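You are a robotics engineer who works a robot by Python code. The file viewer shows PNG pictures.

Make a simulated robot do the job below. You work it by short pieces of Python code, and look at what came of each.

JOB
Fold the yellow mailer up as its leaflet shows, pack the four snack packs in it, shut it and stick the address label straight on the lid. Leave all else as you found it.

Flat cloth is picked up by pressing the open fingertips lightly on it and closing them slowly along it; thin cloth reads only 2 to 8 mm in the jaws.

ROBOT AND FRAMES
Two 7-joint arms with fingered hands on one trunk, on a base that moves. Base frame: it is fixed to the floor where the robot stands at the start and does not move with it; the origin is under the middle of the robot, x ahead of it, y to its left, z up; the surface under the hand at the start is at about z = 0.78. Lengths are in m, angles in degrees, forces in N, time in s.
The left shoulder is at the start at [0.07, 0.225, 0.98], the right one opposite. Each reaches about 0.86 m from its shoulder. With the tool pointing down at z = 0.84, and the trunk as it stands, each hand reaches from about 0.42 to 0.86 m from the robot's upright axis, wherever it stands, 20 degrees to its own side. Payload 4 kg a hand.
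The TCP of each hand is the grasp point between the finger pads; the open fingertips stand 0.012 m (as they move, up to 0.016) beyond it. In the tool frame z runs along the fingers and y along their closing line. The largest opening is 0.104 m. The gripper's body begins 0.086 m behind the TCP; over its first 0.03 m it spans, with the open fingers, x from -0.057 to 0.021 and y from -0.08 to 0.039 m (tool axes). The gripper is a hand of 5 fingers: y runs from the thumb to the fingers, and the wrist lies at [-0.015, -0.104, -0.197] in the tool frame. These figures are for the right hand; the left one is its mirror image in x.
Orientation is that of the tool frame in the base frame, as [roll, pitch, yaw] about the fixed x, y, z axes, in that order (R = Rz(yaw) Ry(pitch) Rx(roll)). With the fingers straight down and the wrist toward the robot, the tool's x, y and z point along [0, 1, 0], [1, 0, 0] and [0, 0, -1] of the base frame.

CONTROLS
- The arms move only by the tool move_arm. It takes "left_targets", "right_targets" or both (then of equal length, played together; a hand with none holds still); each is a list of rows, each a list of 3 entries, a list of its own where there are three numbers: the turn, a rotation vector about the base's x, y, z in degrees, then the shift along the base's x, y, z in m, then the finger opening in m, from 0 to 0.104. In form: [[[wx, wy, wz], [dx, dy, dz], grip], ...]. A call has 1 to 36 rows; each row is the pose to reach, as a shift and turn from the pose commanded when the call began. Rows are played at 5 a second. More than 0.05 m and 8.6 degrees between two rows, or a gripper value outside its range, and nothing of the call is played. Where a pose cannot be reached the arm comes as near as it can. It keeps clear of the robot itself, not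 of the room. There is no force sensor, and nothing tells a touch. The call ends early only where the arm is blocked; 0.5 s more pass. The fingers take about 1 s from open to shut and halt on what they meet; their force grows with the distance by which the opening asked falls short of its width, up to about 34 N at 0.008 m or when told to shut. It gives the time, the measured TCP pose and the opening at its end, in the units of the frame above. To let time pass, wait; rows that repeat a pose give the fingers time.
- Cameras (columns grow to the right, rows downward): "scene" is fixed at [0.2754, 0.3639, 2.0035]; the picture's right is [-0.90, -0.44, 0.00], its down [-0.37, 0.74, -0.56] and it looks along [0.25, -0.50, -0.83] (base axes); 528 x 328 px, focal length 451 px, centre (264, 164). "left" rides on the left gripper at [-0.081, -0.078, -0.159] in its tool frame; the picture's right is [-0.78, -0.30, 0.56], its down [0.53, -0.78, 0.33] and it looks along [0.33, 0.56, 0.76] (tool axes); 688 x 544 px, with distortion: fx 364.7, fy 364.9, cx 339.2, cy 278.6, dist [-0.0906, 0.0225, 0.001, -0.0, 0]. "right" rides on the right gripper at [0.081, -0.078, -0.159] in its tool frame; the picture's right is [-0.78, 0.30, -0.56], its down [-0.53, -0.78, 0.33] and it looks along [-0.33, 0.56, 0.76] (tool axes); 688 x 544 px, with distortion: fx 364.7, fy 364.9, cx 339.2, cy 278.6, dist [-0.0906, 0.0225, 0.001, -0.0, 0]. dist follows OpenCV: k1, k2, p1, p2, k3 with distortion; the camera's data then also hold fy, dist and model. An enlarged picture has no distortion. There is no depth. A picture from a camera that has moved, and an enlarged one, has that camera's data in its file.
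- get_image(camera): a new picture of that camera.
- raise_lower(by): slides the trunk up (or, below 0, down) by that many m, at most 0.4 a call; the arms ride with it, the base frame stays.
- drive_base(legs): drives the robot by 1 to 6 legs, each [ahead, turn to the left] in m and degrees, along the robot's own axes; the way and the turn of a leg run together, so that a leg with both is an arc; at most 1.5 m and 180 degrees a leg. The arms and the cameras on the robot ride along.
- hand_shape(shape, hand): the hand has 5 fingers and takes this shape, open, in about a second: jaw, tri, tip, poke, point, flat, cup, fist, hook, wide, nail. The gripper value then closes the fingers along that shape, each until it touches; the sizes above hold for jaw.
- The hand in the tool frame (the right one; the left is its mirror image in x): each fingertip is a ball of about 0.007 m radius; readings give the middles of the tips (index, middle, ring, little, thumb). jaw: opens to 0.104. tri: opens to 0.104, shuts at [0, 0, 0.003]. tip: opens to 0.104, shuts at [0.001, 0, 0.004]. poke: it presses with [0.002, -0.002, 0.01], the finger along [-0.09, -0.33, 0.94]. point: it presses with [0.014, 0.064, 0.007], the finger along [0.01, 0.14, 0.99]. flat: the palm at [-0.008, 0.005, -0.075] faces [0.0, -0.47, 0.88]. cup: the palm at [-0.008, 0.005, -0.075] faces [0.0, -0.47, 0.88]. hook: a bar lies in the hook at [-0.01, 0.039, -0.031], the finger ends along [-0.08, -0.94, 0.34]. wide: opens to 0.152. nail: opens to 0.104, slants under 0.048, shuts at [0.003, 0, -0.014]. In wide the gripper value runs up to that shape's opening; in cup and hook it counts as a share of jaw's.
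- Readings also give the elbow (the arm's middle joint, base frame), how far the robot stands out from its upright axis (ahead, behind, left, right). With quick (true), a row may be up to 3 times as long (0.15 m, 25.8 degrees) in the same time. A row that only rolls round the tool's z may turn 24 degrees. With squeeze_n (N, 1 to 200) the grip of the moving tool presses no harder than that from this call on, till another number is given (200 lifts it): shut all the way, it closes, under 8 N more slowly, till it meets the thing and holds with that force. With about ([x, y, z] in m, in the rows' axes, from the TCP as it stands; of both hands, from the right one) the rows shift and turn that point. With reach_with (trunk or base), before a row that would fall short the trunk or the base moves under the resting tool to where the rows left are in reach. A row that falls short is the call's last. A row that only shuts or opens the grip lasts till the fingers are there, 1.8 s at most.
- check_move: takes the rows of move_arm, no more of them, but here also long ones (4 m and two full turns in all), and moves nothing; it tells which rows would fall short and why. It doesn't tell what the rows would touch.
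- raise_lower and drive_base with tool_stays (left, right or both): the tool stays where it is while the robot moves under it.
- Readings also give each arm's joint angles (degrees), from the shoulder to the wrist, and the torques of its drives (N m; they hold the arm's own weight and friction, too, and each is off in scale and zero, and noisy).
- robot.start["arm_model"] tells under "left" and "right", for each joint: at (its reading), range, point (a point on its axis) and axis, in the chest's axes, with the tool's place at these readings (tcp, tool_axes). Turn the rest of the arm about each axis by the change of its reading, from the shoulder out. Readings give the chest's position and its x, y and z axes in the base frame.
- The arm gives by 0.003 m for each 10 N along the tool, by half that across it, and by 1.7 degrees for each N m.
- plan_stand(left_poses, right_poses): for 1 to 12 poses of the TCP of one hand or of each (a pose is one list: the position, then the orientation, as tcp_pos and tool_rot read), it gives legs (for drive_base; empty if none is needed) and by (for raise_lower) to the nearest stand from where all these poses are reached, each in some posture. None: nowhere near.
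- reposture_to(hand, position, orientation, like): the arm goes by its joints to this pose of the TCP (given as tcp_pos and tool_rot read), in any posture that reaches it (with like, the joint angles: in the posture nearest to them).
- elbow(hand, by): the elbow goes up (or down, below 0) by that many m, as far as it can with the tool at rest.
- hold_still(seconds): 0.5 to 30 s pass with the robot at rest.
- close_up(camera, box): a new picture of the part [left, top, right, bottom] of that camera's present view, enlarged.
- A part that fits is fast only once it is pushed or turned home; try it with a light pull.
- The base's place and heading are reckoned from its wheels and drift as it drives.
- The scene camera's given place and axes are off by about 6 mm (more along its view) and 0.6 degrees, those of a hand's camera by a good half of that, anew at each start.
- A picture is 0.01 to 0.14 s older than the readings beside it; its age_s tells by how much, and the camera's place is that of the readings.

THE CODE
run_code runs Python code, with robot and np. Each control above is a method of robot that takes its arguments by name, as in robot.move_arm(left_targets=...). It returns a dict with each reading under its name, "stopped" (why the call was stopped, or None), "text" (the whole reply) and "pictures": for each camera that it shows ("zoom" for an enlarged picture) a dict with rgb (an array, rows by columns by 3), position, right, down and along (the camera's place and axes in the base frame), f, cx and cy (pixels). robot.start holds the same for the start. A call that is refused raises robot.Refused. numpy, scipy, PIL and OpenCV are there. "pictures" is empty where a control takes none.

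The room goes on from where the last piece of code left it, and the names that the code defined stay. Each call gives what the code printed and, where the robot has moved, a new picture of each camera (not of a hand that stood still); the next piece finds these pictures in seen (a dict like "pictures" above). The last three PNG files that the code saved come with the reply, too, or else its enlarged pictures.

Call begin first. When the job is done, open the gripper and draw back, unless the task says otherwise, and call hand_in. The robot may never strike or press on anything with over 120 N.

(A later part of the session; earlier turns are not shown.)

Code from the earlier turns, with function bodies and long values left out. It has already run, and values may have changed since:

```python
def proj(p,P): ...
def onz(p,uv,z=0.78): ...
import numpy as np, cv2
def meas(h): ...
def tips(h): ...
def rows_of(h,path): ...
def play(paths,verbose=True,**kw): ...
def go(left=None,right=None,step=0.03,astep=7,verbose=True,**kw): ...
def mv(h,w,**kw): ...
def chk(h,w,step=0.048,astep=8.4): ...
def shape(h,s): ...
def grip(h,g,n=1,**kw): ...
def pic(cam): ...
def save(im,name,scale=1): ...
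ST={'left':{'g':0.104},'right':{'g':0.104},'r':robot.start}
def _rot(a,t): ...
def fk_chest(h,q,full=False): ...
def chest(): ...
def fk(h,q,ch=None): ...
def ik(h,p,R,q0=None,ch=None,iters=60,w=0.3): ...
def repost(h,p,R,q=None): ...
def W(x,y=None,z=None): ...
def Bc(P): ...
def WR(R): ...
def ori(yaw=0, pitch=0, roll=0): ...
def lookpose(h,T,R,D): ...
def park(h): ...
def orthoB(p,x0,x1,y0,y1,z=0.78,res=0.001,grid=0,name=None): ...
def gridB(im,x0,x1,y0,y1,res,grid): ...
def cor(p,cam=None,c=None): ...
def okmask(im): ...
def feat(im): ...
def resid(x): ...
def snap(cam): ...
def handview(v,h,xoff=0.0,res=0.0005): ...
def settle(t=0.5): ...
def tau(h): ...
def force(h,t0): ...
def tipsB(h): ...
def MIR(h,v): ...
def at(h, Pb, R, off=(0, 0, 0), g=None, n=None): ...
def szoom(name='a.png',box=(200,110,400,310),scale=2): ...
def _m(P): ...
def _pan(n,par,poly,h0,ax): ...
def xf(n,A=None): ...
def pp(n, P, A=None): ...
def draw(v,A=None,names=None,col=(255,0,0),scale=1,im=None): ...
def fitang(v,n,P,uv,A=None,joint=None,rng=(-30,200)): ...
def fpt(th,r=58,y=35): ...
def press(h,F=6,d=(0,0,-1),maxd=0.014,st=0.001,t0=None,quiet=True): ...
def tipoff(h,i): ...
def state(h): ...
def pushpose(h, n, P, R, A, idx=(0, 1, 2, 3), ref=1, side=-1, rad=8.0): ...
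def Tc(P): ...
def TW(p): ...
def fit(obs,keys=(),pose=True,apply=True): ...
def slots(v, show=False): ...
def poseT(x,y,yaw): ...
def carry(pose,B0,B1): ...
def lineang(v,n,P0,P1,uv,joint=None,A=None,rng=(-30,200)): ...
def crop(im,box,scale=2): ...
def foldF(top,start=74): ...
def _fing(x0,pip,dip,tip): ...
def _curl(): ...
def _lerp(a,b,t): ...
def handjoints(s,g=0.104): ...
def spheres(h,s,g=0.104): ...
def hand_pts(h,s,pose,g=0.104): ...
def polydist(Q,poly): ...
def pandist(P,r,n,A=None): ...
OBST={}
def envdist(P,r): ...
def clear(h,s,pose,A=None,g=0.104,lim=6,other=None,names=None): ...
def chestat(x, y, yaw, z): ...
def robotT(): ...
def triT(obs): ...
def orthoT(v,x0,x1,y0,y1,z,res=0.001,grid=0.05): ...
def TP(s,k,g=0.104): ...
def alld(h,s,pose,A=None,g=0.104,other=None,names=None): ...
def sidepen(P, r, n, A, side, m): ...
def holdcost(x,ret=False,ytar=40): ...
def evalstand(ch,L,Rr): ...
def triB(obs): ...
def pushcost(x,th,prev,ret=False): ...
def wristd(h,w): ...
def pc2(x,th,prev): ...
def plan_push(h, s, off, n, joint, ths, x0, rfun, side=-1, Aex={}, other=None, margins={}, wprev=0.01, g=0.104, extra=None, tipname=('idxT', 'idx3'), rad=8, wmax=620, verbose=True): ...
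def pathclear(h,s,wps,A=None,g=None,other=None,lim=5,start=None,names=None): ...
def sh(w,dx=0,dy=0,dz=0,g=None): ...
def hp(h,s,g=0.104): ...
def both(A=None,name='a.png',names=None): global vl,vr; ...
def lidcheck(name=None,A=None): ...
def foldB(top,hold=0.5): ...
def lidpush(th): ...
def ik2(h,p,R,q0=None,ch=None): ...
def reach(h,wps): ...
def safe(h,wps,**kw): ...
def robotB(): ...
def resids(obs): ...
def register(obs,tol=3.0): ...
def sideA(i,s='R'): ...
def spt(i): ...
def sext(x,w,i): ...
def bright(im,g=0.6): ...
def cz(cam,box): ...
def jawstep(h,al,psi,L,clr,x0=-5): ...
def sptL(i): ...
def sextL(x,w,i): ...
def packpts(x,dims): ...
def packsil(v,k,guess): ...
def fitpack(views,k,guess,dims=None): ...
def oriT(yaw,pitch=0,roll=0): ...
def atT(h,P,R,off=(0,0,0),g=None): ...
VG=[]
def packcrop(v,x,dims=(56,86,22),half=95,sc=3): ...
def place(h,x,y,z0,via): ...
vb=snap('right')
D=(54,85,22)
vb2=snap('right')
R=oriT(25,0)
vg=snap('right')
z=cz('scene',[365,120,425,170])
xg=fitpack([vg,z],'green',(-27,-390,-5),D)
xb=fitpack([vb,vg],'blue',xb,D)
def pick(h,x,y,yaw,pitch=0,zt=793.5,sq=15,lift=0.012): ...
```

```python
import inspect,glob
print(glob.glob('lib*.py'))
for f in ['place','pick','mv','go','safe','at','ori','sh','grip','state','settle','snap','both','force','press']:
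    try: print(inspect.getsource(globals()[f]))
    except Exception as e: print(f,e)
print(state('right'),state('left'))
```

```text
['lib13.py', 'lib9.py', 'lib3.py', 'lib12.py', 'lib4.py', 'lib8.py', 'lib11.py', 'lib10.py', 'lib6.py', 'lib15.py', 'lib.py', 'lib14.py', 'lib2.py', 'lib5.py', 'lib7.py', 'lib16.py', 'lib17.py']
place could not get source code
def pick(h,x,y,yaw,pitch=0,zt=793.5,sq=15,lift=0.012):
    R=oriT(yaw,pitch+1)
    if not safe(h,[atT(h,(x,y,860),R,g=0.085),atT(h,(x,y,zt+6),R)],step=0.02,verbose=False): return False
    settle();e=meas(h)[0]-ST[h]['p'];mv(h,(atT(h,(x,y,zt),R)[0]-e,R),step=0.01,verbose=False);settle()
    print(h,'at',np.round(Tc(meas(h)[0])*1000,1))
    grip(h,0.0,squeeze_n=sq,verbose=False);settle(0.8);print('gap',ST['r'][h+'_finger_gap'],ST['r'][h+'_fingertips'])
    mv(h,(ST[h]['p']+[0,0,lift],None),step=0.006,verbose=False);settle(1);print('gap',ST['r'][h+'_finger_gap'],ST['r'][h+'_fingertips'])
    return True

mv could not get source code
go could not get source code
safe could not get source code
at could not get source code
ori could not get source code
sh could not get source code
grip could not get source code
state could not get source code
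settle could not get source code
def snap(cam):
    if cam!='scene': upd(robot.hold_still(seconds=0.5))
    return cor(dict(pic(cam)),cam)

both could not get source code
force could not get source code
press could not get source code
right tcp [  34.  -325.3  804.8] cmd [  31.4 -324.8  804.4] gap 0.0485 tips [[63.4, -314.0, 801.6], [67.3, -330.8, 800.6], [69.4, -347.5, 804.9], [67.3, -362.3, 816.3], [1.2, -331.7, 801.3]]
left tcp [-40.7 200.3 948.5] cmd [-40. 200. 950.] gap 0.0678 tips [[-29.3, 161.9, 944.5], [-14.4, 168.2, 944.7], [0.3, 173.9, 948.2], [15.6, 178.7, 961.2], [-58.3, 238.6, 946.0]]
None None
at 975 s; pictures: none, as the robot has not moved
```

```python
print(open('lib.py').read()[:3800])
both()
vs=snap('scene');save(vs,'b.png',2)
```

```text
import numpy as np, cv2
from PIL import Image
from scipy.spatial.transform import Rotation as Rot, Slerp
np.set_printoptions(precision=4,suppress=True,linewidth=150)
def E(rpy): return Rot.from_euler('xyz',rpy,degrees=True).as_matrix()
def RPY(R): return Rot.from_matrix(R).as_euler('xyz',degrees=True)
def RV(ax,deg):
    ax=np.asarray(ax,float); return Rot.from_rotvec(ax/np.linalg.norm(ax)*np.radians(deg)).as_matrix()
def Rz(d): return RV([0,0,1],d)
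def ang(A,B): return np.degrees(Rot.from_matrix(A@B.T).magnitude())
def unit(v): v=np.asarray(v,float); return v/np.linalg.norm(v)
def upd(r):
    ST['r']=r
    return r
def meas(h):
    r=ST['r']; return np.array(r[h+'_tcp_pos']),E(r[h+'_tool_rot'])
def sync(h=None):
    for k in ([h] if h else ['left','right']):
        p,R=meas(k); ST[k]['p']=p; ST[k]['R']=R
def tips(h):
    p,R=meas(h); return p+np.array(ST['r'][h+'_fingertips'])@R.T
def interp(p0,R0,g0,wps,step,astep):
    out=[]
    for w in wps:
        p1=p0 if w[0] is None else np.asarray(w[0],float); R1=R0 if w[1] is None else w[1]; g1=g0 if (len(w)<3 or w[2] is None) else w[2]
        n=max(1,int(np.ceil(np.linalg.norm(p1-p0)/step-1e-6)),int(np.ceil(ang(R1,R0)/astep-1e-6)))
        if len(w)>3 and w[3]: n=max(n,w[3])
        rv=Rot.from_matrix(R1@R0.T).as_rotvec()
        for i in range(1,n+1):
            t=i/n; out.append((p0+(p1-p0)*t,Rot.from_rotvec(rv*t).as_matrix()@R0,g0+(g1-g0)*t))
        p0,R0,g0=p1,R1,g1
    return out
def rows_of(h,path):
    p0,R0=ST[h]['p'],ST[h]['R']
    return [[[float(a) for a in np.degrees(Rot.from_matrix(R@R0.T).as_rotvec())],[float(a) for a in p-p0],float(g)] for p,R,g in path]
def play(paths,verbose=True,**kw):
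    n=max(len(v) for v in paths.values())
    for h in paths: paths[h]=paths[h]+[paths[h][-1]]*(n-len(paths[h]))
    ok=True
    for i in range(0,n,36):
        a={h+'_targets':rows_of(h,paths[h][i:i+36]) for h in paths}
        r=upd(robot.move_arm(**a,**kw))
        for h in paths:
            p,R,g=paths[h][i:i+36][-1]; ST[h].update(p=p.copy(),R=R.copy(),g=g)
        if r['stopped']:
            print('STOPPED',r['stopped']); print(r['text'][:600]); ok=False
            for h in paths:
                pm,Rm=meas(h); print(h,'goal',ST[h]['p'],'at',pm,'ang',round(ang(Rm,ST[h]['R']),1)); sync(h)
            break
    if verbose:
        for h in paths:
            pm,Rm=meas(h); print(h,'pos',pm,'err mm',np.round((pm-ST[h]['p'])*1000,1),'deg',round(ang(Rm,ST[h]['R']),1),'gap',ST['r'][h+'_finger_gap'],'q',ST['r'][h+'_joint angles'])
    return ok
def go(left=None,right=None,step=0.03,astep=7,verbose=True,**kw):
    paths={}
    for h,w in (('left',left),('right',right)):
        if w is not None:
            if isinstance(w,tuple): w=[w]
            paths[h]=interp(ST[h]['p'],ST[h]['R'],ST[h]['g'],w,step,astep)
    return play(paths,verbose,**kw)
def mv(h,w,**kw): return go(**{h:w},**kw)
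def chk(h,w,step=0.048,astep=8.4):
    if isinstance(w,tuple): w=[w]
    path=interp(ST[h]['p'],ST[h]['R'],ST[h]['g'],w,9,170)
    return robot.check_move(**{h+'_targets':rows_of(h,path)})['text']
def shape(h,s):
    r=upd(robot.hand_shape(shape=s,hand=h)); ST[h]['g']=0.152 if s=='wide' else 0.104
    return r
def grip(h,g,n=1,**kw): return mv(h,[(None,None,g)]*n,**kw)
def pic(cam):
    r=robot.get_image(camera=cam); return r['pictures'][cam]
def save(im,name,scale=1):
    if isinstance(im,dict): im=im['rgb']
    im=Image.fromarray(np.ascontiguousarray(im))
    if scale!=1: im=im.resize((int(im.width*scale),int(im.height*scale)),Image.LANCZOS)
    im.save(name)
at 976 s; pictures: scene, a.png, b.png
```

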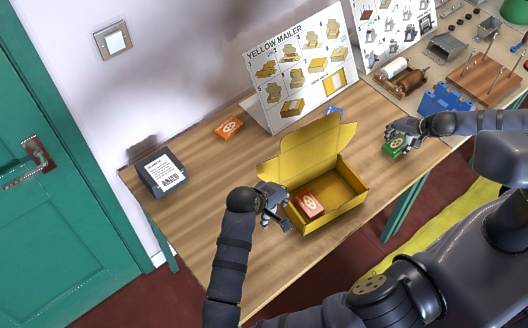

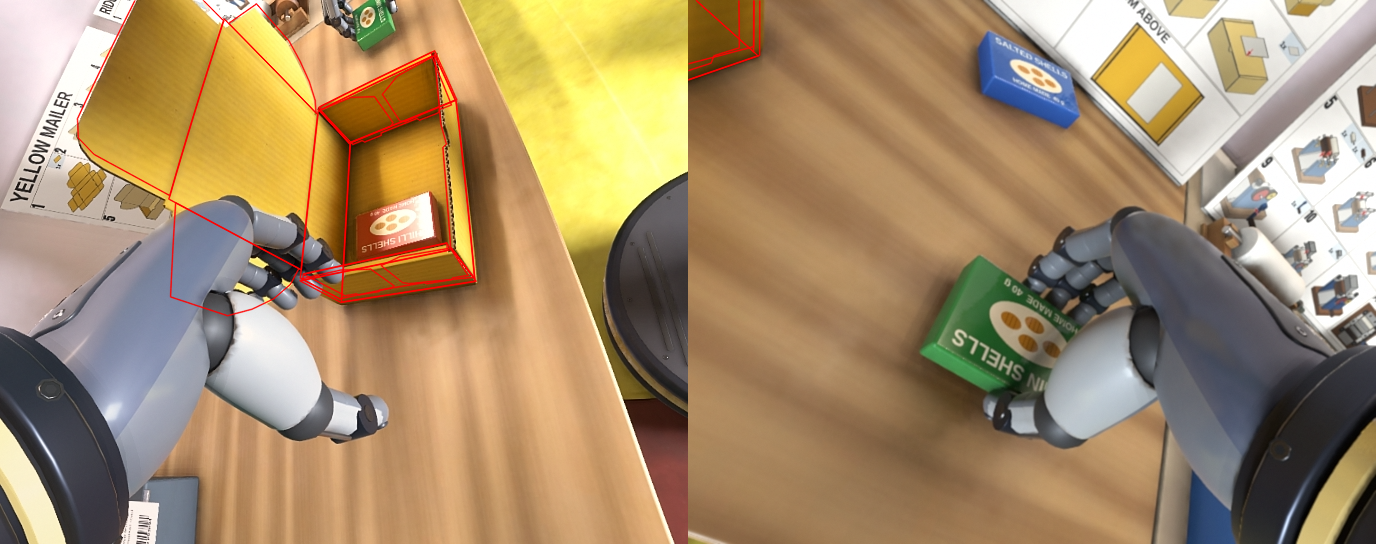

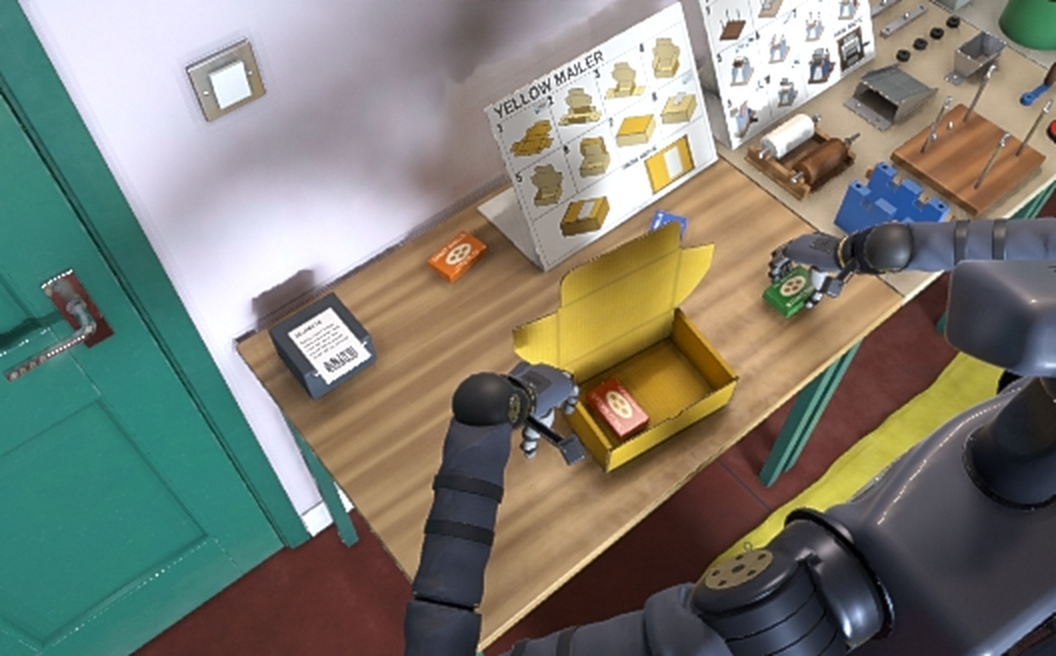

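```python
h='right'
print(ST[h]['g'],ST['r']['right_joint angles'])
ws=[at(h,(25,-310,806),ori(25,1)),at(h,(15,-290,806),ori(50,1)),at(h,(5,-265,806),ori(72,1)),at(h,(0,-240,806),ori(90,1))]
print(pathclear(h,'jaw',ws,g=0.05,lim=15)); print(chk(h,ws+[at(h,(0,-230,900),ori(90,1)),at(h,(0,-40,900),ori(90,1))])[:300])
for w in ws:
    if not safe(h,[w],step=0.012,astep=4,verbose=False): break
    settle(0.5);g=ST['r']['right_finger_gap'];print(g,np.round(Bc(meas(h)[0])*1000,1),ST['r']['right_joint angles'])
    if g<0.044: break
```

```text
0.0 [44.4, 67.7, -76.2, 102.9, 35.3, -36.0, 49.9]
table:midT=13@1/22 green:idxT=-12@3/22
every row is in reach
right fingertips at the last pose, as now bent (base frame): [[0.419, -0.343, 0.897], [0.433, -0.352, 0.897], [0.447, -0.362, 0.901], [0.458, -0.373, 0.913], [0.388, -0.401, 0.897]]
0.0477 [  27.4 -309.4  806.7] [51.9, 68.4, -84.9, 101.0, 51.2, -27.4, 26.5]
0.0479 [  17.1 -289.8  806. ] [57.4, 66.4, -89.6, 95.0, 95.4, -27.1, -32.8]
0.0479 [   6.1 -265.3  806.8] [56.8, 61.9, -86.0, 90.0, 110.8, -40.1, -63.0]
0.0479 [   1.5 -238.8  807.1] [57.3, 56.0, -83.7, 85.2, 113.5, -52.5, -78.0]
at 984 s; pictures: scene, right
```

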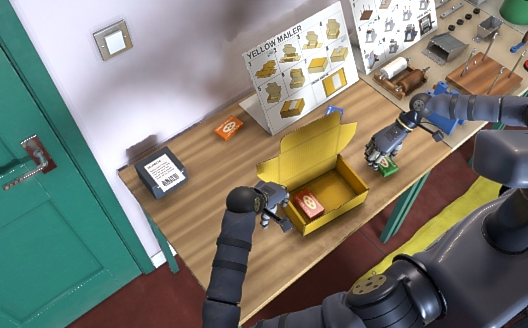

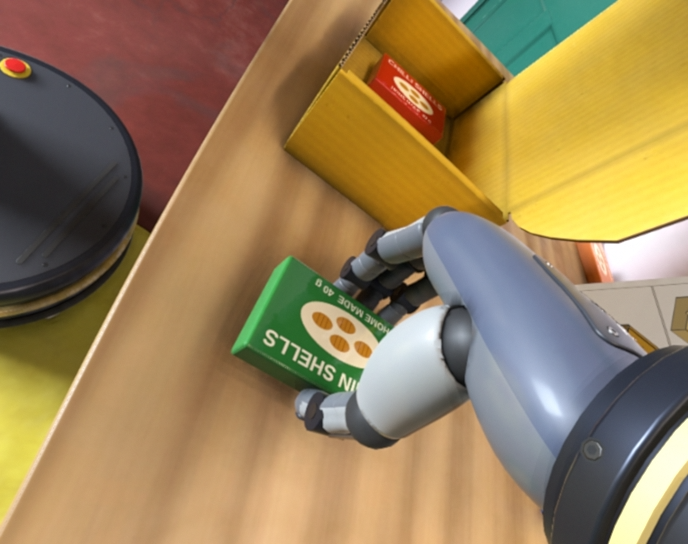

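```python
OBST.pop('green',None)
R=ori(90,1)
safe(h,[at(h,(0,-235,850),R),at(h,(0,-225,900),R)],step=0.012,verbose=False);settle();print(ST['r']['right_finger_gap'])
if ST['r']['right_finger_gap']>0.044:
    place('right',0,-40,783.3,[at(h,(0,-140,903),R)])
both()
```

```text
0.0479
clear
set down at [  2.3 -40.6 796. ] [ 0.5 -0.4  5.2] gap 0.0479
at 1006 s; pictures: scene, right, a.png
```

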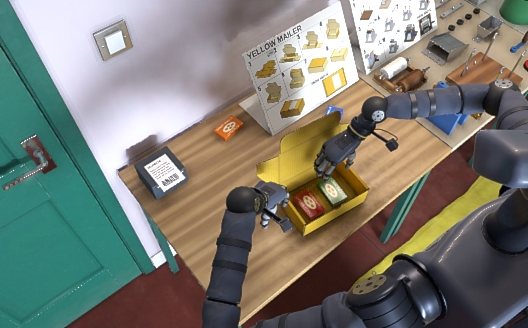

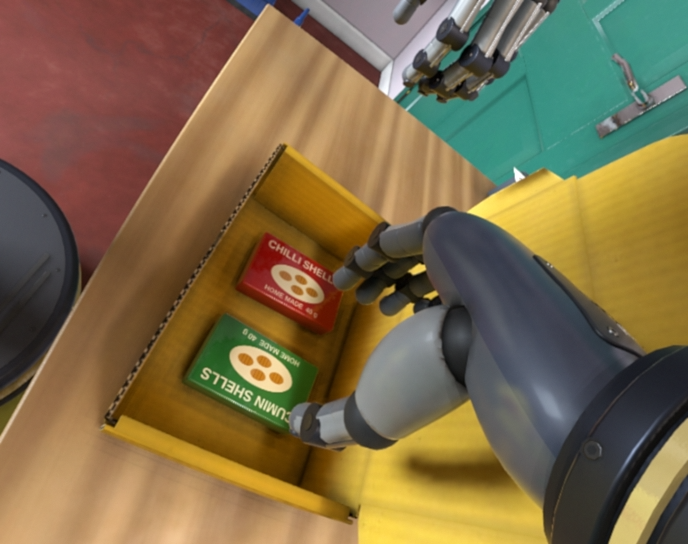

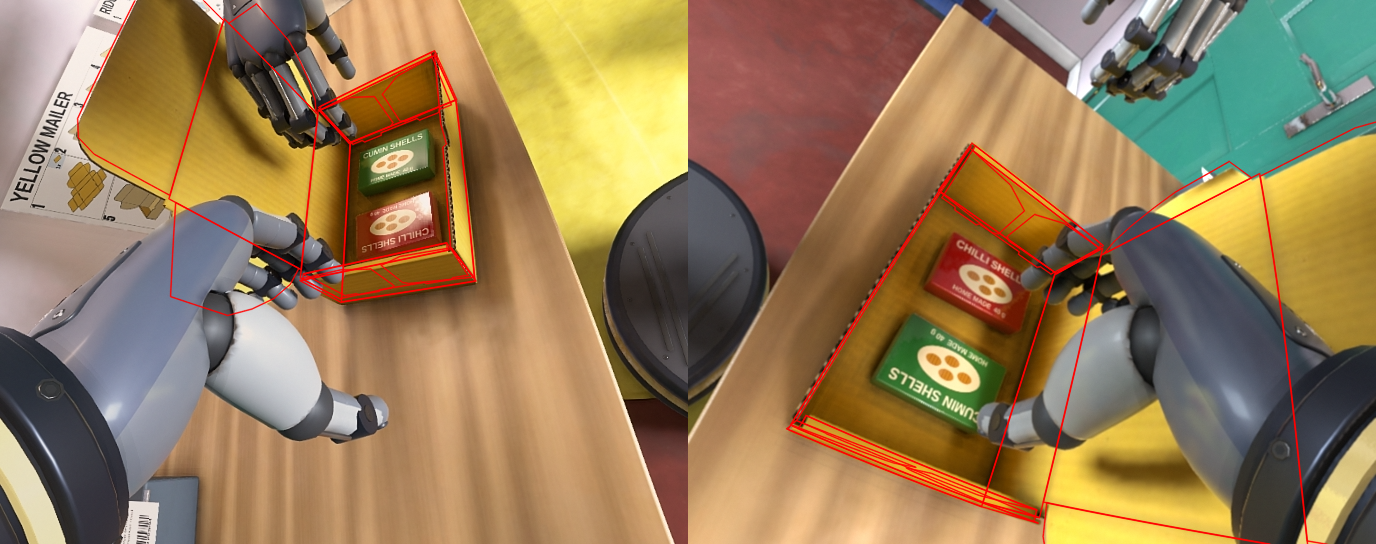

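```python
print(xb, D if 'D' in globals() and np.ndim(D)<2 else None)
h='right'
w=[at(h,(0,-200,925),ori(85,1),g=0.085),at(h,(40,-260,925),ori(45,1)),atT(h,(110,-350,905),oriT(20,8))]
print(pathclear(h,'jaw',w,lim=15))
safe(h,w,step=0.03,verbose=True)
vr=snap('right');vs=snap('scene')
xb2=fitpack([vr],'blue',xb[:3],(53,86,21))
im=np.ascontiguousarray(vr['rgb']).copy()
for p in proj(vr,packpts(xb2,(53,86,21))): cv2.circle(im,tuple(int(round(a)) for a in p),2,(255,255,0),-1)
save(im,'a.png',1.5)
for pitch in (0,8,15):
    R=oriT(xb2[2],pitch+1);w=[atT(h,(xb2[0],xb2[1],860),R,g=0.085),atT(h,(xb2[0],xb2[1],793.5),R)]
    print(pitch,reach(h,w),chk(h,w)[:200],clear(h,'jaw',w[1],g=0.085,lim=20))
```

```text
[ 193.9955 -339.7977   24.8584] (54, 85, 22)
dR:litT=11@23/47
right pos [ 0.4284 -0.6396  0.9043] err mm [ 2.9 -1.4 -0.7] deg 0.1 gap 0.0868 q [70.4, 53.5, -86.3, 82.2, 84.4, -31.6, -6.1]
blue [ 197.  -340.3   24.3] rms px 0.89
0 ['42', '27'] every row is in reach
right fingertips at the last pose, as now bent (base frame): [[0.562, -0.648, 0.791], [0.563, -0.665, 0.791], [0.565, -0.681, 0.794], [0.567, -0.696, 0.811], [0.462, -0.663, 0.79 table:thT=2 blue:idx2=7 leaf:ringT=17
8 ['48', '35'] every row is in reach
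right fingertips at the last pose, as now bent (base frame): [[0.562, -0.648, 0.798], [0.563, -0.665, 0.798], [0.565, -0.681, 0.801], [0.564, -0.697, 0.818], [0.463, -0.663, 0.78 table:thT=-5 blue:idx2=7
15 ['52', '38'] every row is in reach
right fingertips at the last pose, as now bent (base frame): [[0.561, -0.648, 0.804], [0.562, -0.665, 0.804], [0.563, -0.682, 0.807], [0.561, -0.697, 0.824], [0.465, -0.663, 0.77 table:thT=-11 blue:idx2=6
at 1011 s; pictures: scene, right, a.png
```

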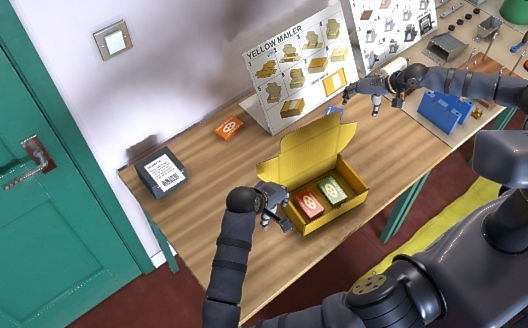

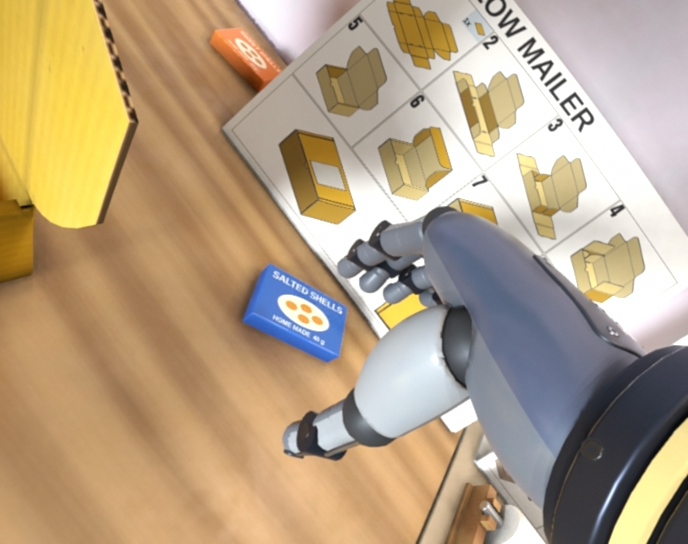

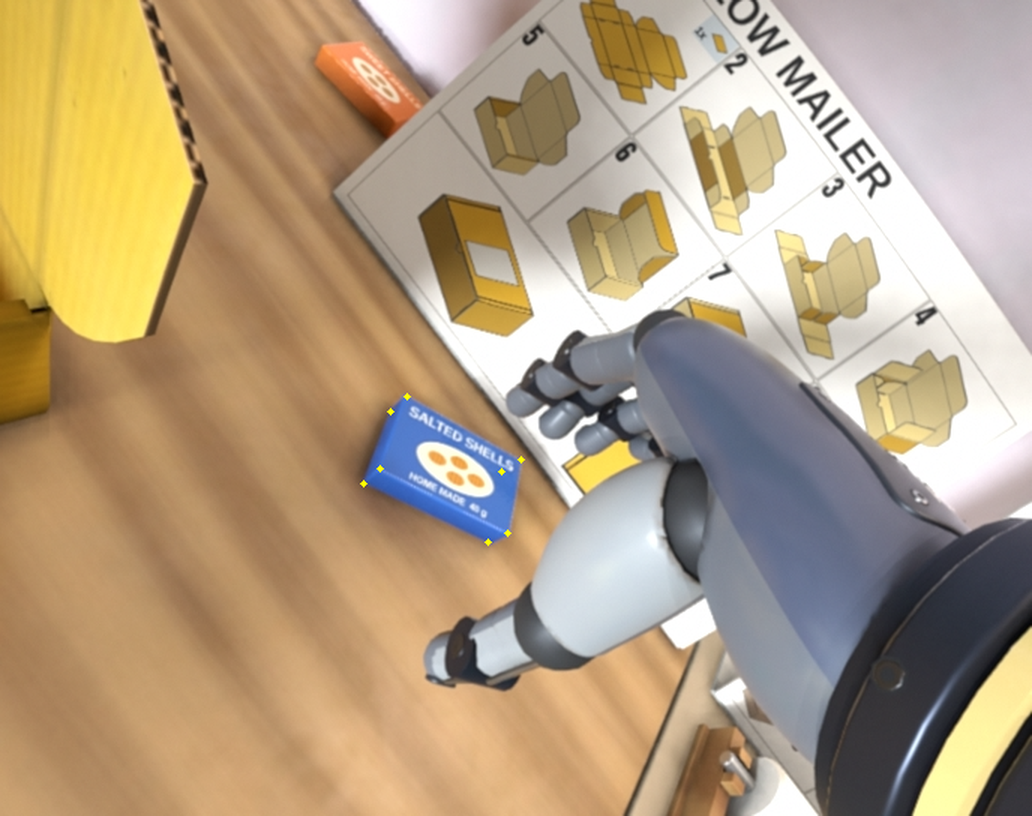

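```python
pick('right',195.5,-340.2,24.5)
vr=snap('right')
```

```text
right at [ 196.9 -339.2  793.3]
gap 0.0452 [[0.0044, 0.0269, 0.0029], [-0.0108, 0.028, 0.0043], [-0.0288, 0.0259, 0.0007], [-0.0416, 0.0224, -0.0121], [0.0007, -0.0384, 0.0028]]
gap 0.0444 [[0.0061, 0.0263, 0.0041], [-0.0108, 0.028, 0.0043], [-0.0288, 0.0259, 0.0007], [-0.0416, 0.0224, -0.0121], [0.0009, -0.0378, 0.0032]]
at 1020 s; pictures: scene, right
```

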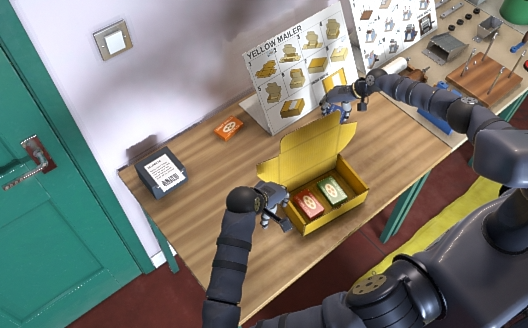

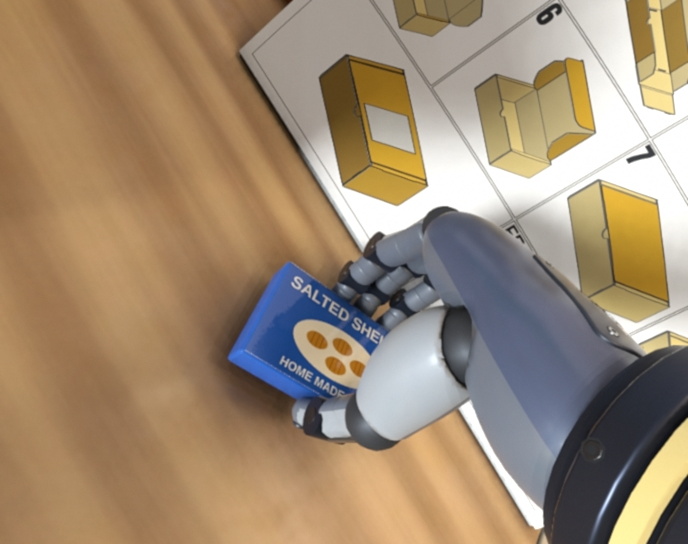

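```python
OBST.pop('blue',None)
state('right')
ws=[at(h,(170,-255,808),ori(42,1)),at(h,(100,-270,808),ori(55,1)),at(h,(40,-265,808),ori(72,1)),at(h,(0,-240,808),ori(90,1))]
print(pathclear(h,'jaw',ws,g=0.05,lim=25))
for w in ws:
    if not safe(h,[w],step=0.012,astep=4,verbose=False): break
    settle(0.5);g=ST['r']['right_finger_gap'];print(g,np.round(Bc(meas(h)[0])*1000,1),ST['r']['right_fingertips'])
    if g<0.040: break
```

```text
right tcp [ 242.3 -221.1  805.1] cmd [ 240.8 -220.2  804.7] gap 0.0444 tips [[259.0, -199.8, 801.6], [271.0, -211.9, 801.3], [280.6, -227.2, 804.8], [285.7, -239.6, 817.5], [212.4, -244.1, 801.1]]
table:midT=13@1/33
0.0444 [ 172.  -255.2  809.9] [[0.0061, 0.0263, 0.0041], [-0.0108, 0.028, 0.0043], [-0.0288, 0.0259, 0.0007], [-0.0416, 0.0224, -0.0121], [0.0009, -0.0378, 0.0032]]
0.0457 [ 102.7 -271.1  810.1] [[0.0061, 0.0263, 0.0041], [-0.0108, 0.028, 0.0043], [-0.0274, 0.0274, 0.0015], [-0.0416, 0.0224, -0.0121], [0.0009, -0.0378, 0.0032]]
0.0456 [  42.8 -266.3  809.7] [[0.0061, 0.0263, 0.0041], [-0.0108, 0.028, 0.0043], [-0.0271, 0.0259, -0.0006], [-0.0416, 0.0224, -0.0121], [0.0005, -0.0378, 0.003]]
0.0454 [   2.  -240.9  807.6] [[0.0061, 0.0263, 0.0041], [-0.0108, 0.028, 0.0043], [-0.0271, 0.0259, -0.0006], [-0.0416, 0.0224, -0.0121], [0.0005, -0.0378, 0.003]]
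at 1029 s; pictures: scene, right
```

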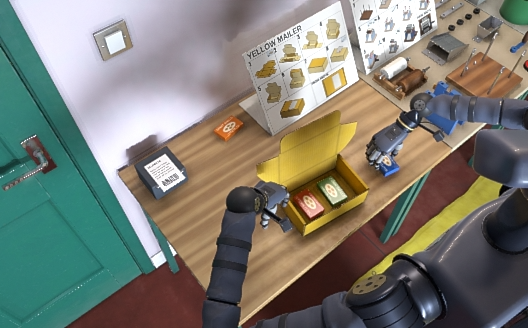

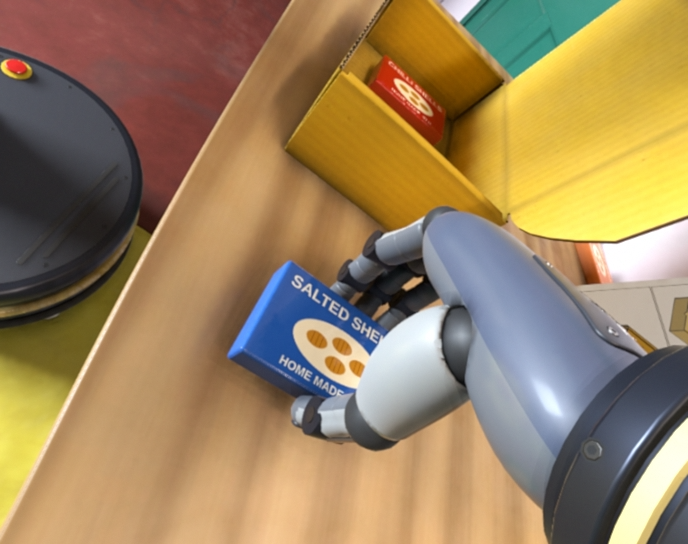

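```python
def place(h,x,y,z0,via,gopen=0.072):
    s=1 if h=='left' else -1;R=ori(-90*s,1)
    w=via+[at(h,(x,y,905),R),at(h,(x,y,z0+22),R)]
    print(pathclear(h,'jaw',w,g=0.055,lim=6))
    if not safe(h,w,step=0.015,astep=5,verbose=False): return False
    settle(0.6);t0=tau(h)
    for i in range(10):
        mv(h,(ST[h]['p']+[0,0,-0.0015],None),verbose=False);settle();F=force(h,t0)
        if F[2]>2.2: break
    print('set down at',np.round(Bc(meas(h)[0])*1000,1),np.round(F,1),'gap',ST['r'][h+'_finger_gap'])
    mv(h,(None,None,gopen),verbose=False,squeeze_n=200);settle(0.6)
    mv(h,at(h,(x,y,905),R),step=0.015,verbose=False);return True
R=ori(90,1)
safe(h,[at(h,(0,-235,850),R),at(h,(0,-225,900),R)],step=0.012,verbose=False);settle();print(ST['r']['right_finger_gap'])
if ST['r']['right_finger_gap']>0.040:
    place('right',0,-36,804.5,[at(h,(0,-140,903),R)])
both()
```

```text
0.0459
clear
set down at [  1.3 -36.1 824.7] [-0.5 -2.2  2.4] gap 0.045
at 1043 s; pictures: scene, right, a.png
```

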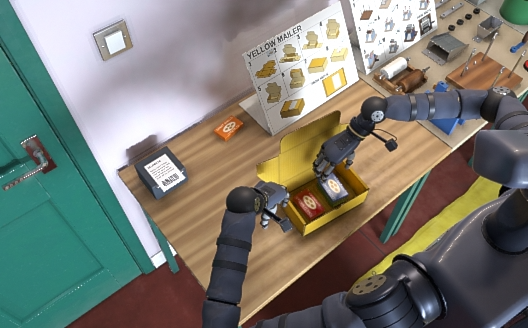

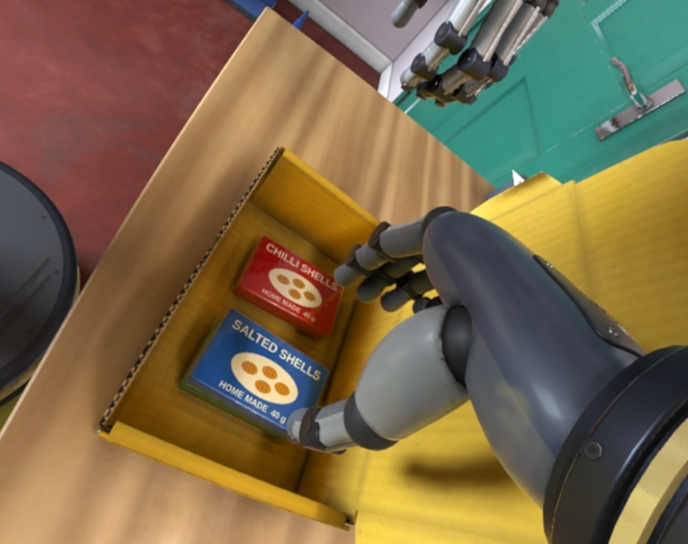

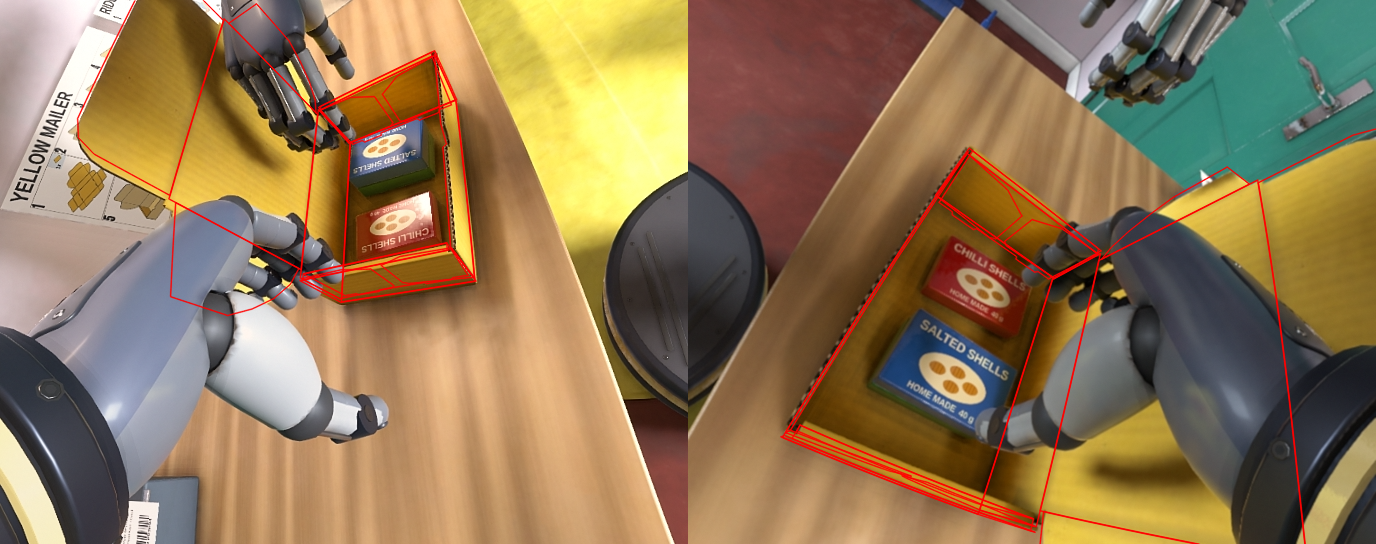

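```python
safe('right',[at('right',(0,-60,930),ori(90,1)),at('right',(-30,-220,950),ori(70,0))],step=0.03)
print({k:v for k,v in ST['r'].items() if 'stand' in k or 'out' in k or 'elbow' in k})
print(OBST)
h='left'
for T,R,Dd in [((422,-20,800),oriT(-15,25),0.36),((422,0,800),oriT(-20,30),0.38),((430,100,820),oriT(-5,30),0.36)]:
    p=lookpose(h,TW(np.array(T)/1000),R,Dd);w=[(p,R,0.085,None)]
    print(np.round(Tc(p)*1000),reach(h,w),pathclear(h,'jaw',w,lim=25))
```

```text
right pos [ 0.2821 -0.5074  0.9513] err mm [ 0.2 -1.8  1.3] deg 0.4 gap 0.075 q [68.5, 70.6, -80.1, 114.5, 98.4, -50.5, -32.9]
{'left_elbow': [0.4398, 0.2401, 1.0734], 'right_elbow': [-0.0944, -0.6288, 1.1841], "right joints allow a turn about the tool's z of": [160.0, -170.0], 'stands out': [0.516, 0.27, 0.57, 0.6]}
{'orange': (array([422., -53., 794.]), array([[ 0.9994, -0.0349,  0.    ],
       [ 0.0349,  0.9994,  0.    ],
       [ 0.    ,  0.    ,  1.    ]]), array([30., 45., 13.])), 'printer': (array([440., 227., 830.]), array([[ 0.9962,  0.0872,  0.    ],
       [-0.0872,  0.9962,  0.    ],
       [ 0.    ,  0.    ,  1.    ]]), array([70., 58., 50.])), 'leaf': (array([ 353., -359.,  910.]), array([[-0.1138,  0.5095, -0.8529],
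       [-0.9935, -0.0584,  0.0977],
       [ 0.    ,  0.8585,  0.5128]]), array([211., 151.,   3.])), 'wall': (array([ 570.,    0., 1200.]), array([[ 0.9943,  0.1063,  0.    ],
       [-0.1063,  0.9943,  0.    ],
       [ 0.    ,  0.    ,  1.    ]]), array([  50., 1000., 1000.]))}
[328.  99. 939.] ['45'] dL:idx2=5@14/39
[314. 136. 940.] ['50'] dL:idx3=18@14/37
[306. 202. 948.] ['51'] clear
at 1045 s; pictures: scene, right
```

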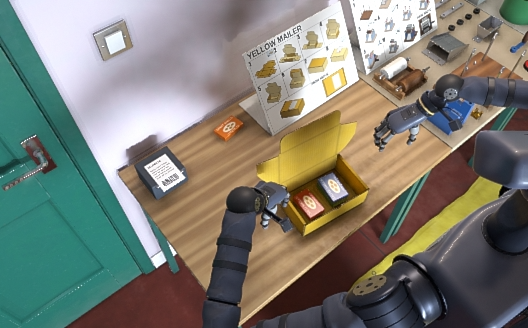

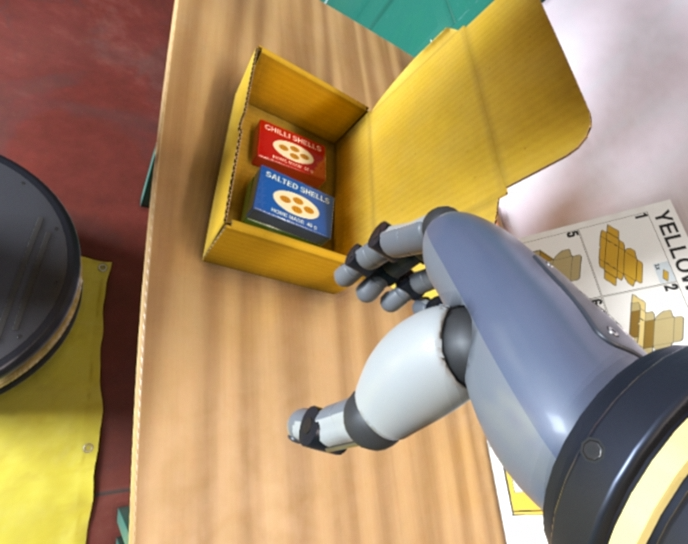

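```python
h='left'
w=[at(h,(0,260,960),ori(-35,10),g=0.085),atT(h,(280,170,965),oriT(-15,25))]
print(pathclear(h,'jaw',w,lim=30),reach(h,w))
safe(h,w,step=0.03)
vo1=snap('left');save(vo1,'a.png',1.5)
```

```text
clear ['24', '51']
left pos [ 0.7527 -0.2013  0.9644] err mm [-1.7 -0.3 -0.6] deg 0.0 gap 0.0854 q [32.8, 34.7, -24.3, 93.6, 20.5, -52.2, 25.8]
at 1049 s; pictures: scene, left, a.png
```

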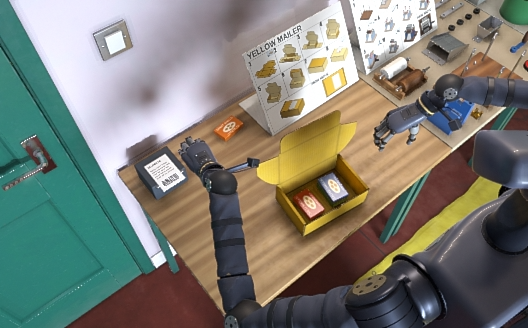

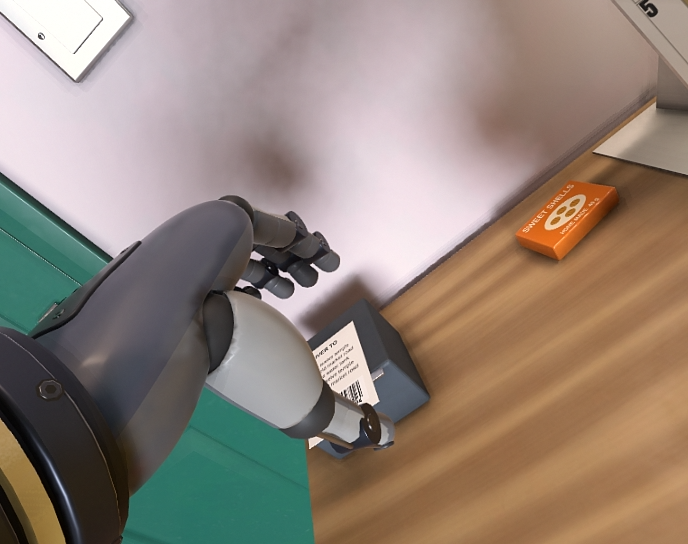

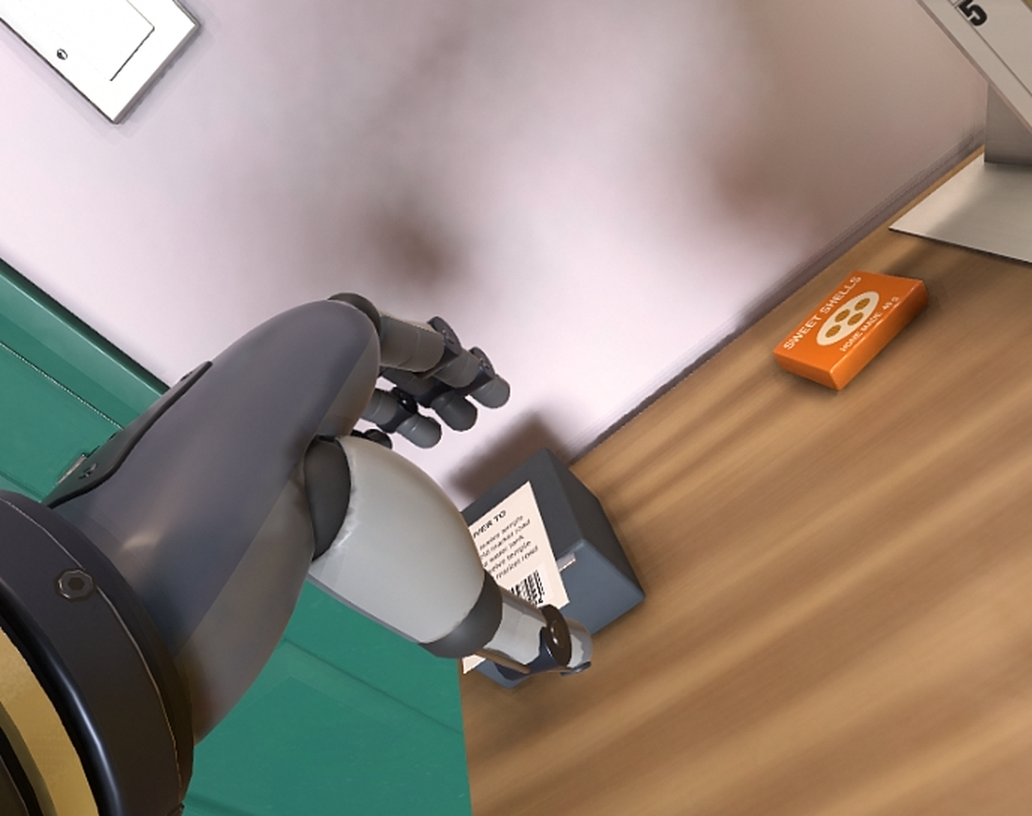

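```python
xo=fitpack([vo1],'orange',(422,-53,2),(53,86,21))
print('leaf foot corner',Tc(onz(vo1,(889/1.5,230/1.5),0.783))*1000, 'wall/back edge',Tc(onz(vo1,(700/1.5,365/1.5),0.7813))*1000)
def armpts(h,q,ch=None):
    p,R,pts=fk(h,q,ch)
    S=pts[1];El=pts[3];Wr=pts[5]
    P=np.r_[np.linspace(S,El,8),np.linspace(El,Wr,9)];r=np.r_[np.full(8,58.),np.linspace(55,45,9)]
    return Bc(P)*1000,r
def armclear(h,q,ch=None,A=None,names=('lid','tuck','dL','dR','B','F','SL','SR')):
    P,r=armpts(h,q,ch);D={n:pandist(P,r,n,A).min() for n in names};D.update({k:v.min() for k,v in envdist(P,r).items()})
    k=min(D,key=D.get);return k,round(D[k])
print(np.round(Bc(fk('left',ST['r']['left_joint angles'])[2])*1000),Bc(np.array(ST['r']['left_elbow']))*1000)
for yaw,pitch in ((xo[2],0),(xo[2]-90,0)):
  R=oriT(yaw,pitch+1);w=atT('left',(xo[0],xo[1],793.5),R)
  print('yaw',yaw,clear('left','jaw',w,g=0.085,lim=25))
  for st in [(-454,50,-12.8,1.233),(-400,0,-35,1.2),(-400,0,-35,1.12),(-390,50,-40,1.15),(-390,80,-45,1.15),(-380,120,-50,1.15),(-380,120,-50,1.08),(-370,200,-50,1.1)]:
    ch=chestat(*st);q,e,m=ik2('left',w[0],w[1],q0=ST['r']['left_joint angles'],ch=ch)
    pts=fk('left',q,ch)[2]
    print('  ',st,'err %.0f m %.0f'%(e*1000,m),'wr-sh %.0f'%(np.linalg.norm(pts[5]-pts[1])*1000),armclear('left',q,ch),np.round(q))
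```

```text
orange [422.2 -51.4   7.3] rms px 1.27
leaf foot corner [ 481.9727 -155.5724  783.    ] wall/back edge [517.9887  24.9239 781.3   ]
[[-418.  152. 1230.]
 [-420.  222. 1231.]
 [-377.  280. 1163.]
 [-258.  409. 1011.]
 [-162.  385. 1032.]
 [  22.  311. 1103.]
 [  70.  310. 1078.]] [-257.4143  408.4035 1006.8   ]
yaw 7.255735984926634 table:thT=2 orange:idx2=7
   (-454, 50, -12.8, 1.233) err 123 m 2 wr-sh 641 ('tuck', -15) [ 68. -10. -33.   4.  -5. -36.  52.]
   (-400, 0, -35, 1.2) err 0 m 46 wr-sh 600 ('dL', -33) [ 45.  23. -19.  49.   3. -63.  47.]
   (-400, 0, -35, 1.12) err 0 m 40 wr-sh 577 ('dL', -41) [ 48.  26. -19.  59.   7. -75.  45.]
   (-390, 50, -40, 1.15) err 0 m 41 wr-sh 577 ('dL', -41) [ 44.  26. -17.  59.   3. -74.  49.]
   (-390, 80, -45, 1.15) err 0 m 39 wr-sh 573 ('dL', -36) [ 42.  28. -14.  61.   2. -76.  50.]
   (-380, 120, -50, 1.15) err 0 m 37 wr-sh 566 ('dL', -26) [ 40.  30. -11.  63.   1. -78.  53.]
   (-380, 120, -50, 1.08) err 0 m 28 wr-sh 550 ('dL', -14) [ 44.  33. -13.  69.   4. -87.  51.]
   (-370, 200, -50, 1.1) err 0 m 33 wr-sh 588 ('dL', -14) [ 52.  22. -16.  54.  -4. -82.  55.]
yaw -82.74426401507337 orange:idx2=-7 table:thT=2
   (-454, 50, -12.8, 1.233) err 200 m 0 wr-sh 641 ('dL', 2) [ 66.  -5. -53.   2.  93. -52. -87.]
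   (-400, 0, -35, 1.2) err 37 m 0 wr-sh 641 ('tuck', 22) [ 68.  26. -70.   2. 121. -64. -90.]
   (-400, 0, -35, 1.12) err 16 m 0 wr-sh 641 ('tuck', 18) [ 76.  27. -43.   2.  88. -71. -84.]
   (-390, 50, -40, 1.15) err 6 m 0 wr-sh 641 ('tuck', 34) [ 72.  29. -65.   2. 112. -66. -83.]
   (-390, 80, -45, 1.15) err 0 m 13 wr-sh 640 ('dL', 50) [ 69.  38. -66.  15. 114. -63. -76.]
   (-380, 120, -50, 1.15) err 0 m 30 wr-sh 627 ('wall', 57) [ 56.  43. -33.  32.  85. -65. -64.]
   (-380, 120, -50, 1.08) err 0 m 40 wr-sh 613 ('wall', 57) [ 58.  48. -33.  42.  83. -71. -55.]
   (-370, 200, -50, 1.1) err 0 m 25 wr-sh 631 ('wall', 57) [ 66.  36. -36.  27.  78. -66. -57.]
at 1049 s; pictures: none, as the robot has not moved
```

```python
def swivels(h,p,R,ch,q0=None,n=12,st=8):
    q,e,m=ik2(h,p,R,q0=q0 if q0 is not None else ST['r'][h+'_joint angles'],ch=ch)
    if e>0.003: return []
    out=[(q,m)]
    for sgn in (1,-1):
        qq=q.copy();prev=None
        for i in range(n):
            pp_,RR,pts,axs=fk_chest(h,qq,True);J=np.vstack([np.cross(axs,pp_-pts).T,axs.T]);nv=np.linalg.svd(J)[2][-1]
            if prev is None: nv=nv*np.sign(nv[2])*sgn
            elif nv@prev<0: nv=-nv
            prev=nv;qq,e,m=ik(h,p,R,q0=qq+nv*st*1.5,ch=ch,iters=12,w=0)
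            if e>0.003 or m<3: break
            out.append((qq.copy(),m))
    return out
xo=np.array([422.2,-51.5,6])
for roll in (0,):
  R=oriT(xo[2],1,roll);w=atT('left',(xo[0],xo[1],793.5),R)
  for st in [(-400,0,-35,1.2),(-390,80,-45,1.2),(-380,120,-50,1.23),(-380,120,-50,1.15),(-375,160,-55,1.2),(-370,200,-55,1.2),(-370,200,-60,1.15),(-365,250,-65,1.15)]:
    ch=chestat(*st);S=swivels('left',w[0],w[1],ch)
    res=[(armclear('left',q,ch),round(m),np.round(Tc(fk('left',q,ch)[2][3])*1000),np.round(q)) for q,m in S]
    res.sort(key=lambda r:-min(r[0][1],r[1]*2))
    print(st,len(S),res[0] if res else None)
```

```text
(-400, 0, -35, 1.2) 25 (('tuck', 39), 36, array([ 110.,  138., 1132.]), array([  77.,   36., -111.,   49.,   58.,  -45.,   79.]))
(-390, 80, -45, 1.2) 25 (('tuck', 65), 42, array([ 141.,  169., 1130.]), array([  74.,   43., -105.,   54.,   53.,  -51.,   87.]))
(-380, 120, -50, 1.23) 25 (('tuck', 73), 44, array([ 154.,  170., 1142.]), array([  70.,   44., -103.,   52.,   51.,  -51.,   91.]))
(-380, 120, -50, 1.15) 25 (('dL', 70), 37, array([ 166.,  194., 1117.]), array([  83.,   50., -110.,   64.,   55.,  -58.,   90.]))
(-375, 160, -55, 1.2) 25 (('dL', 80), 38, array([ 171.,  184., 1140.]), array([  76.,   49., -109.,   57.,   54.,  -54.,   94.]))
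(-370, 200, -55, 1.2) 25 (('dL', 72), 45, array([ 166.,  191., 1122.]), array([  73.,   42., -102.,   50.,   53.,  -57.,   90.]))
(-370, 200, -60, 1.15) 25 (('dL', 76), 41, array([ 185.,  207., 1112.]), array([  80.,   55., -106.,   63.,   54.,  -61.,   93.]))
(-365, 250, -65, 1.15) 25 (('dL', 77), 43, array([ 189.,  210., 1109.]), array([  79.,   55., -104.,   59.,   55.,  -62.,   93.]))
at 1049 s; pictures: none, as the robot has not moved
```

```python
R=oriT(xo[2],1);w=atT('left',(xo[0],xo[1],793.5),R);wp=at('left',(0,40,817),ori(-90,1));wp2=at('left',(0,40,905),ori(-90,1));wm=at('left',(60,260,810),ori(-50,1))
for st in [(-391,36,-42,1.2),(-391,36,-42,1.233),(-391,36,-48,1.233),(-400,38,-45,1.233)]:
    ch=chestat(*st);print(st)
    for ww in (w,wm,wp2,wp):
        S=swivels('left',ww[0],ww[1],ch)
        res=[(armclear('left',q,ch),round(m),np.round(Tc(fk('left',q,ch)[2][3])*1000),np.round(q)) for q,m in S]
        res.sort(key=lambda r:-min(r[0][1],r[1]*2))
        print('   ',len(S),res[0] if res else None)
    print('   right',ik2('right',*meas('right'),q0=ST['r']['right_joint angles'],ch=ch),' left now',ik2('left',*meas('left'),q0=ST['r']['left_joint angles'],ch=ch))
```

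```text
(-391, 36, -42, 1.2)
    25 (('tuck', 60), 41, array([ 135.,  162., 1133.]), array([  75.,   45., -106.,   57.,   52.,  -50.,   86.]))
    11 (('table', 145), 27, array([-183.,  390.,  966.]), array([-36.,  30.,  42., 117.,  70., -71., -42.]))
    22 (('tuck', 47), 9, array([  48.,  381., 1146.]), array([  7.,  81., -26., 135.,  83., -46., -19.]))
    24 (('dL', 33), 18, array([  40.,  372., 1098.]), array([  5.,  73., -37., 126.,  73., -40., -24.]))
   right (array([ 73.224 ,  34.4738, -78.3133, 104.7447,  96.7455, -63.8578, -33.2763]), np.float64(2.010645627322405e-16), np.float64(39.255327633495895))  left now (array([-34.3712,  42.0053,  44.2184, 126.5843,  29.4449, -55.0141,  30.3403]), np.float64(2.1671709680875524e-16), np.float64(17.415742037839507))
(-391, 36, -42, 1.233)
    25 (('tuck', 56), 31, array([ 134.,  138., 1161.]), array([  75.,   41., -116.,   51.,   57.,  -43.,   89.]))
    13 (('table', 160), 31, array([-190.,  375.,  985.]), array([-34.,  27.,  40., 113.,  67., -69., -47.]))
    23 (('tuck', 47), 12, array([  46.,  379., 1161.]), array([  6.,  78., -31., 132.,  78., -44., -21.]))
    25 (('dL', 33), 22, array([  37.,  367., 1113.]), array([  5.,  70., -41., 122.,  70., -38., -27.]))
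   right (array([ 70.0028,  34.3211, -79.8828, 103.5072,  94.3094, -61.3809, -35.3444]), np.float64(2.1694180109906695e-16), np.float64(40.49275020575726))  left now (array([-36.947 ,  41.5616,  40.0759, 124.1231,  24.5978, -48.8634,  33.9618]), np.float64(2.815786953248205e-16), np.float64(19.876859417186125))
(-391, 36, -48, 1.233)
    25 (('tuck', 65), 36, array([ 146.,  147., 1164.]), array([  73.,   52., -111.,   59.,   51.,  -45.,   92.]))
    11 (('table', 147), 31, array([-200.,  328.,  966.]), array([-33.,  17.,  52., 113.,  66., -77., -53.]))
    25 (('tuck', 47), 9, array([  83.,  337., 1266.]), array([-11.,  97., -26., 135.,  79., -22., -15.]))
    25 (('dL', 33), 19, array([  68.,  346., 1164.]), array([ -8.,  80., -36., 125.,  69., -26., -21.]))
   right (array([ 70.7251,  25.689 , -80.4408,  97.5567,  95.3126, -63.3057, -38.6512]), np.float64(3.051813071774286e-16), np.float64(46.44331472283619))  left now (array([-41.8172,  32.8999,  50.4511, 125.0837,  29.4369, -48.0989,  26.5175]), np.float64(3.222599005700174e-16), np.float64(18.916284805197478))
(-400, 38, -45, 1.233)
    25 (('tuck', 53), 42, array([ 128.,  144., 1149.]), array([  70.,   46., -105.,   52.,   52.,  -45.,   86.]))
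    13 (('table', 155), 33, array([-195.,  357.,  977.]), array([-33.,  23.,  45., 111.,  67., -72., -49.]))
    24 (('tuck', 47), 12, array([  53.,  368., 1202.]), array([ -1.,  86., -27., 132.,  81., -36., -22.]))
    25 (('dL', 33), 22, array([  44.,  359., 1136.]), array([  0.,  74., -38., 122.,  73., -33., -27.]))
   right (array([ 70.5863,  28.6413, -80.0094,  98.3897,  95.1906, -62.6851, -37.8479]), np.float64(2.268704483265573e-16), np.float64(45.61030113016193))  left now (array([-38.5675,  38.6098,  44.6765, 123.1435,  26.8915, -48.3897,  30.6453]), np.float64(3.3429642460497636e-16), np.float64(20.85653253286138))
at 1049 s; pictures: none, as the robot has not moved
```

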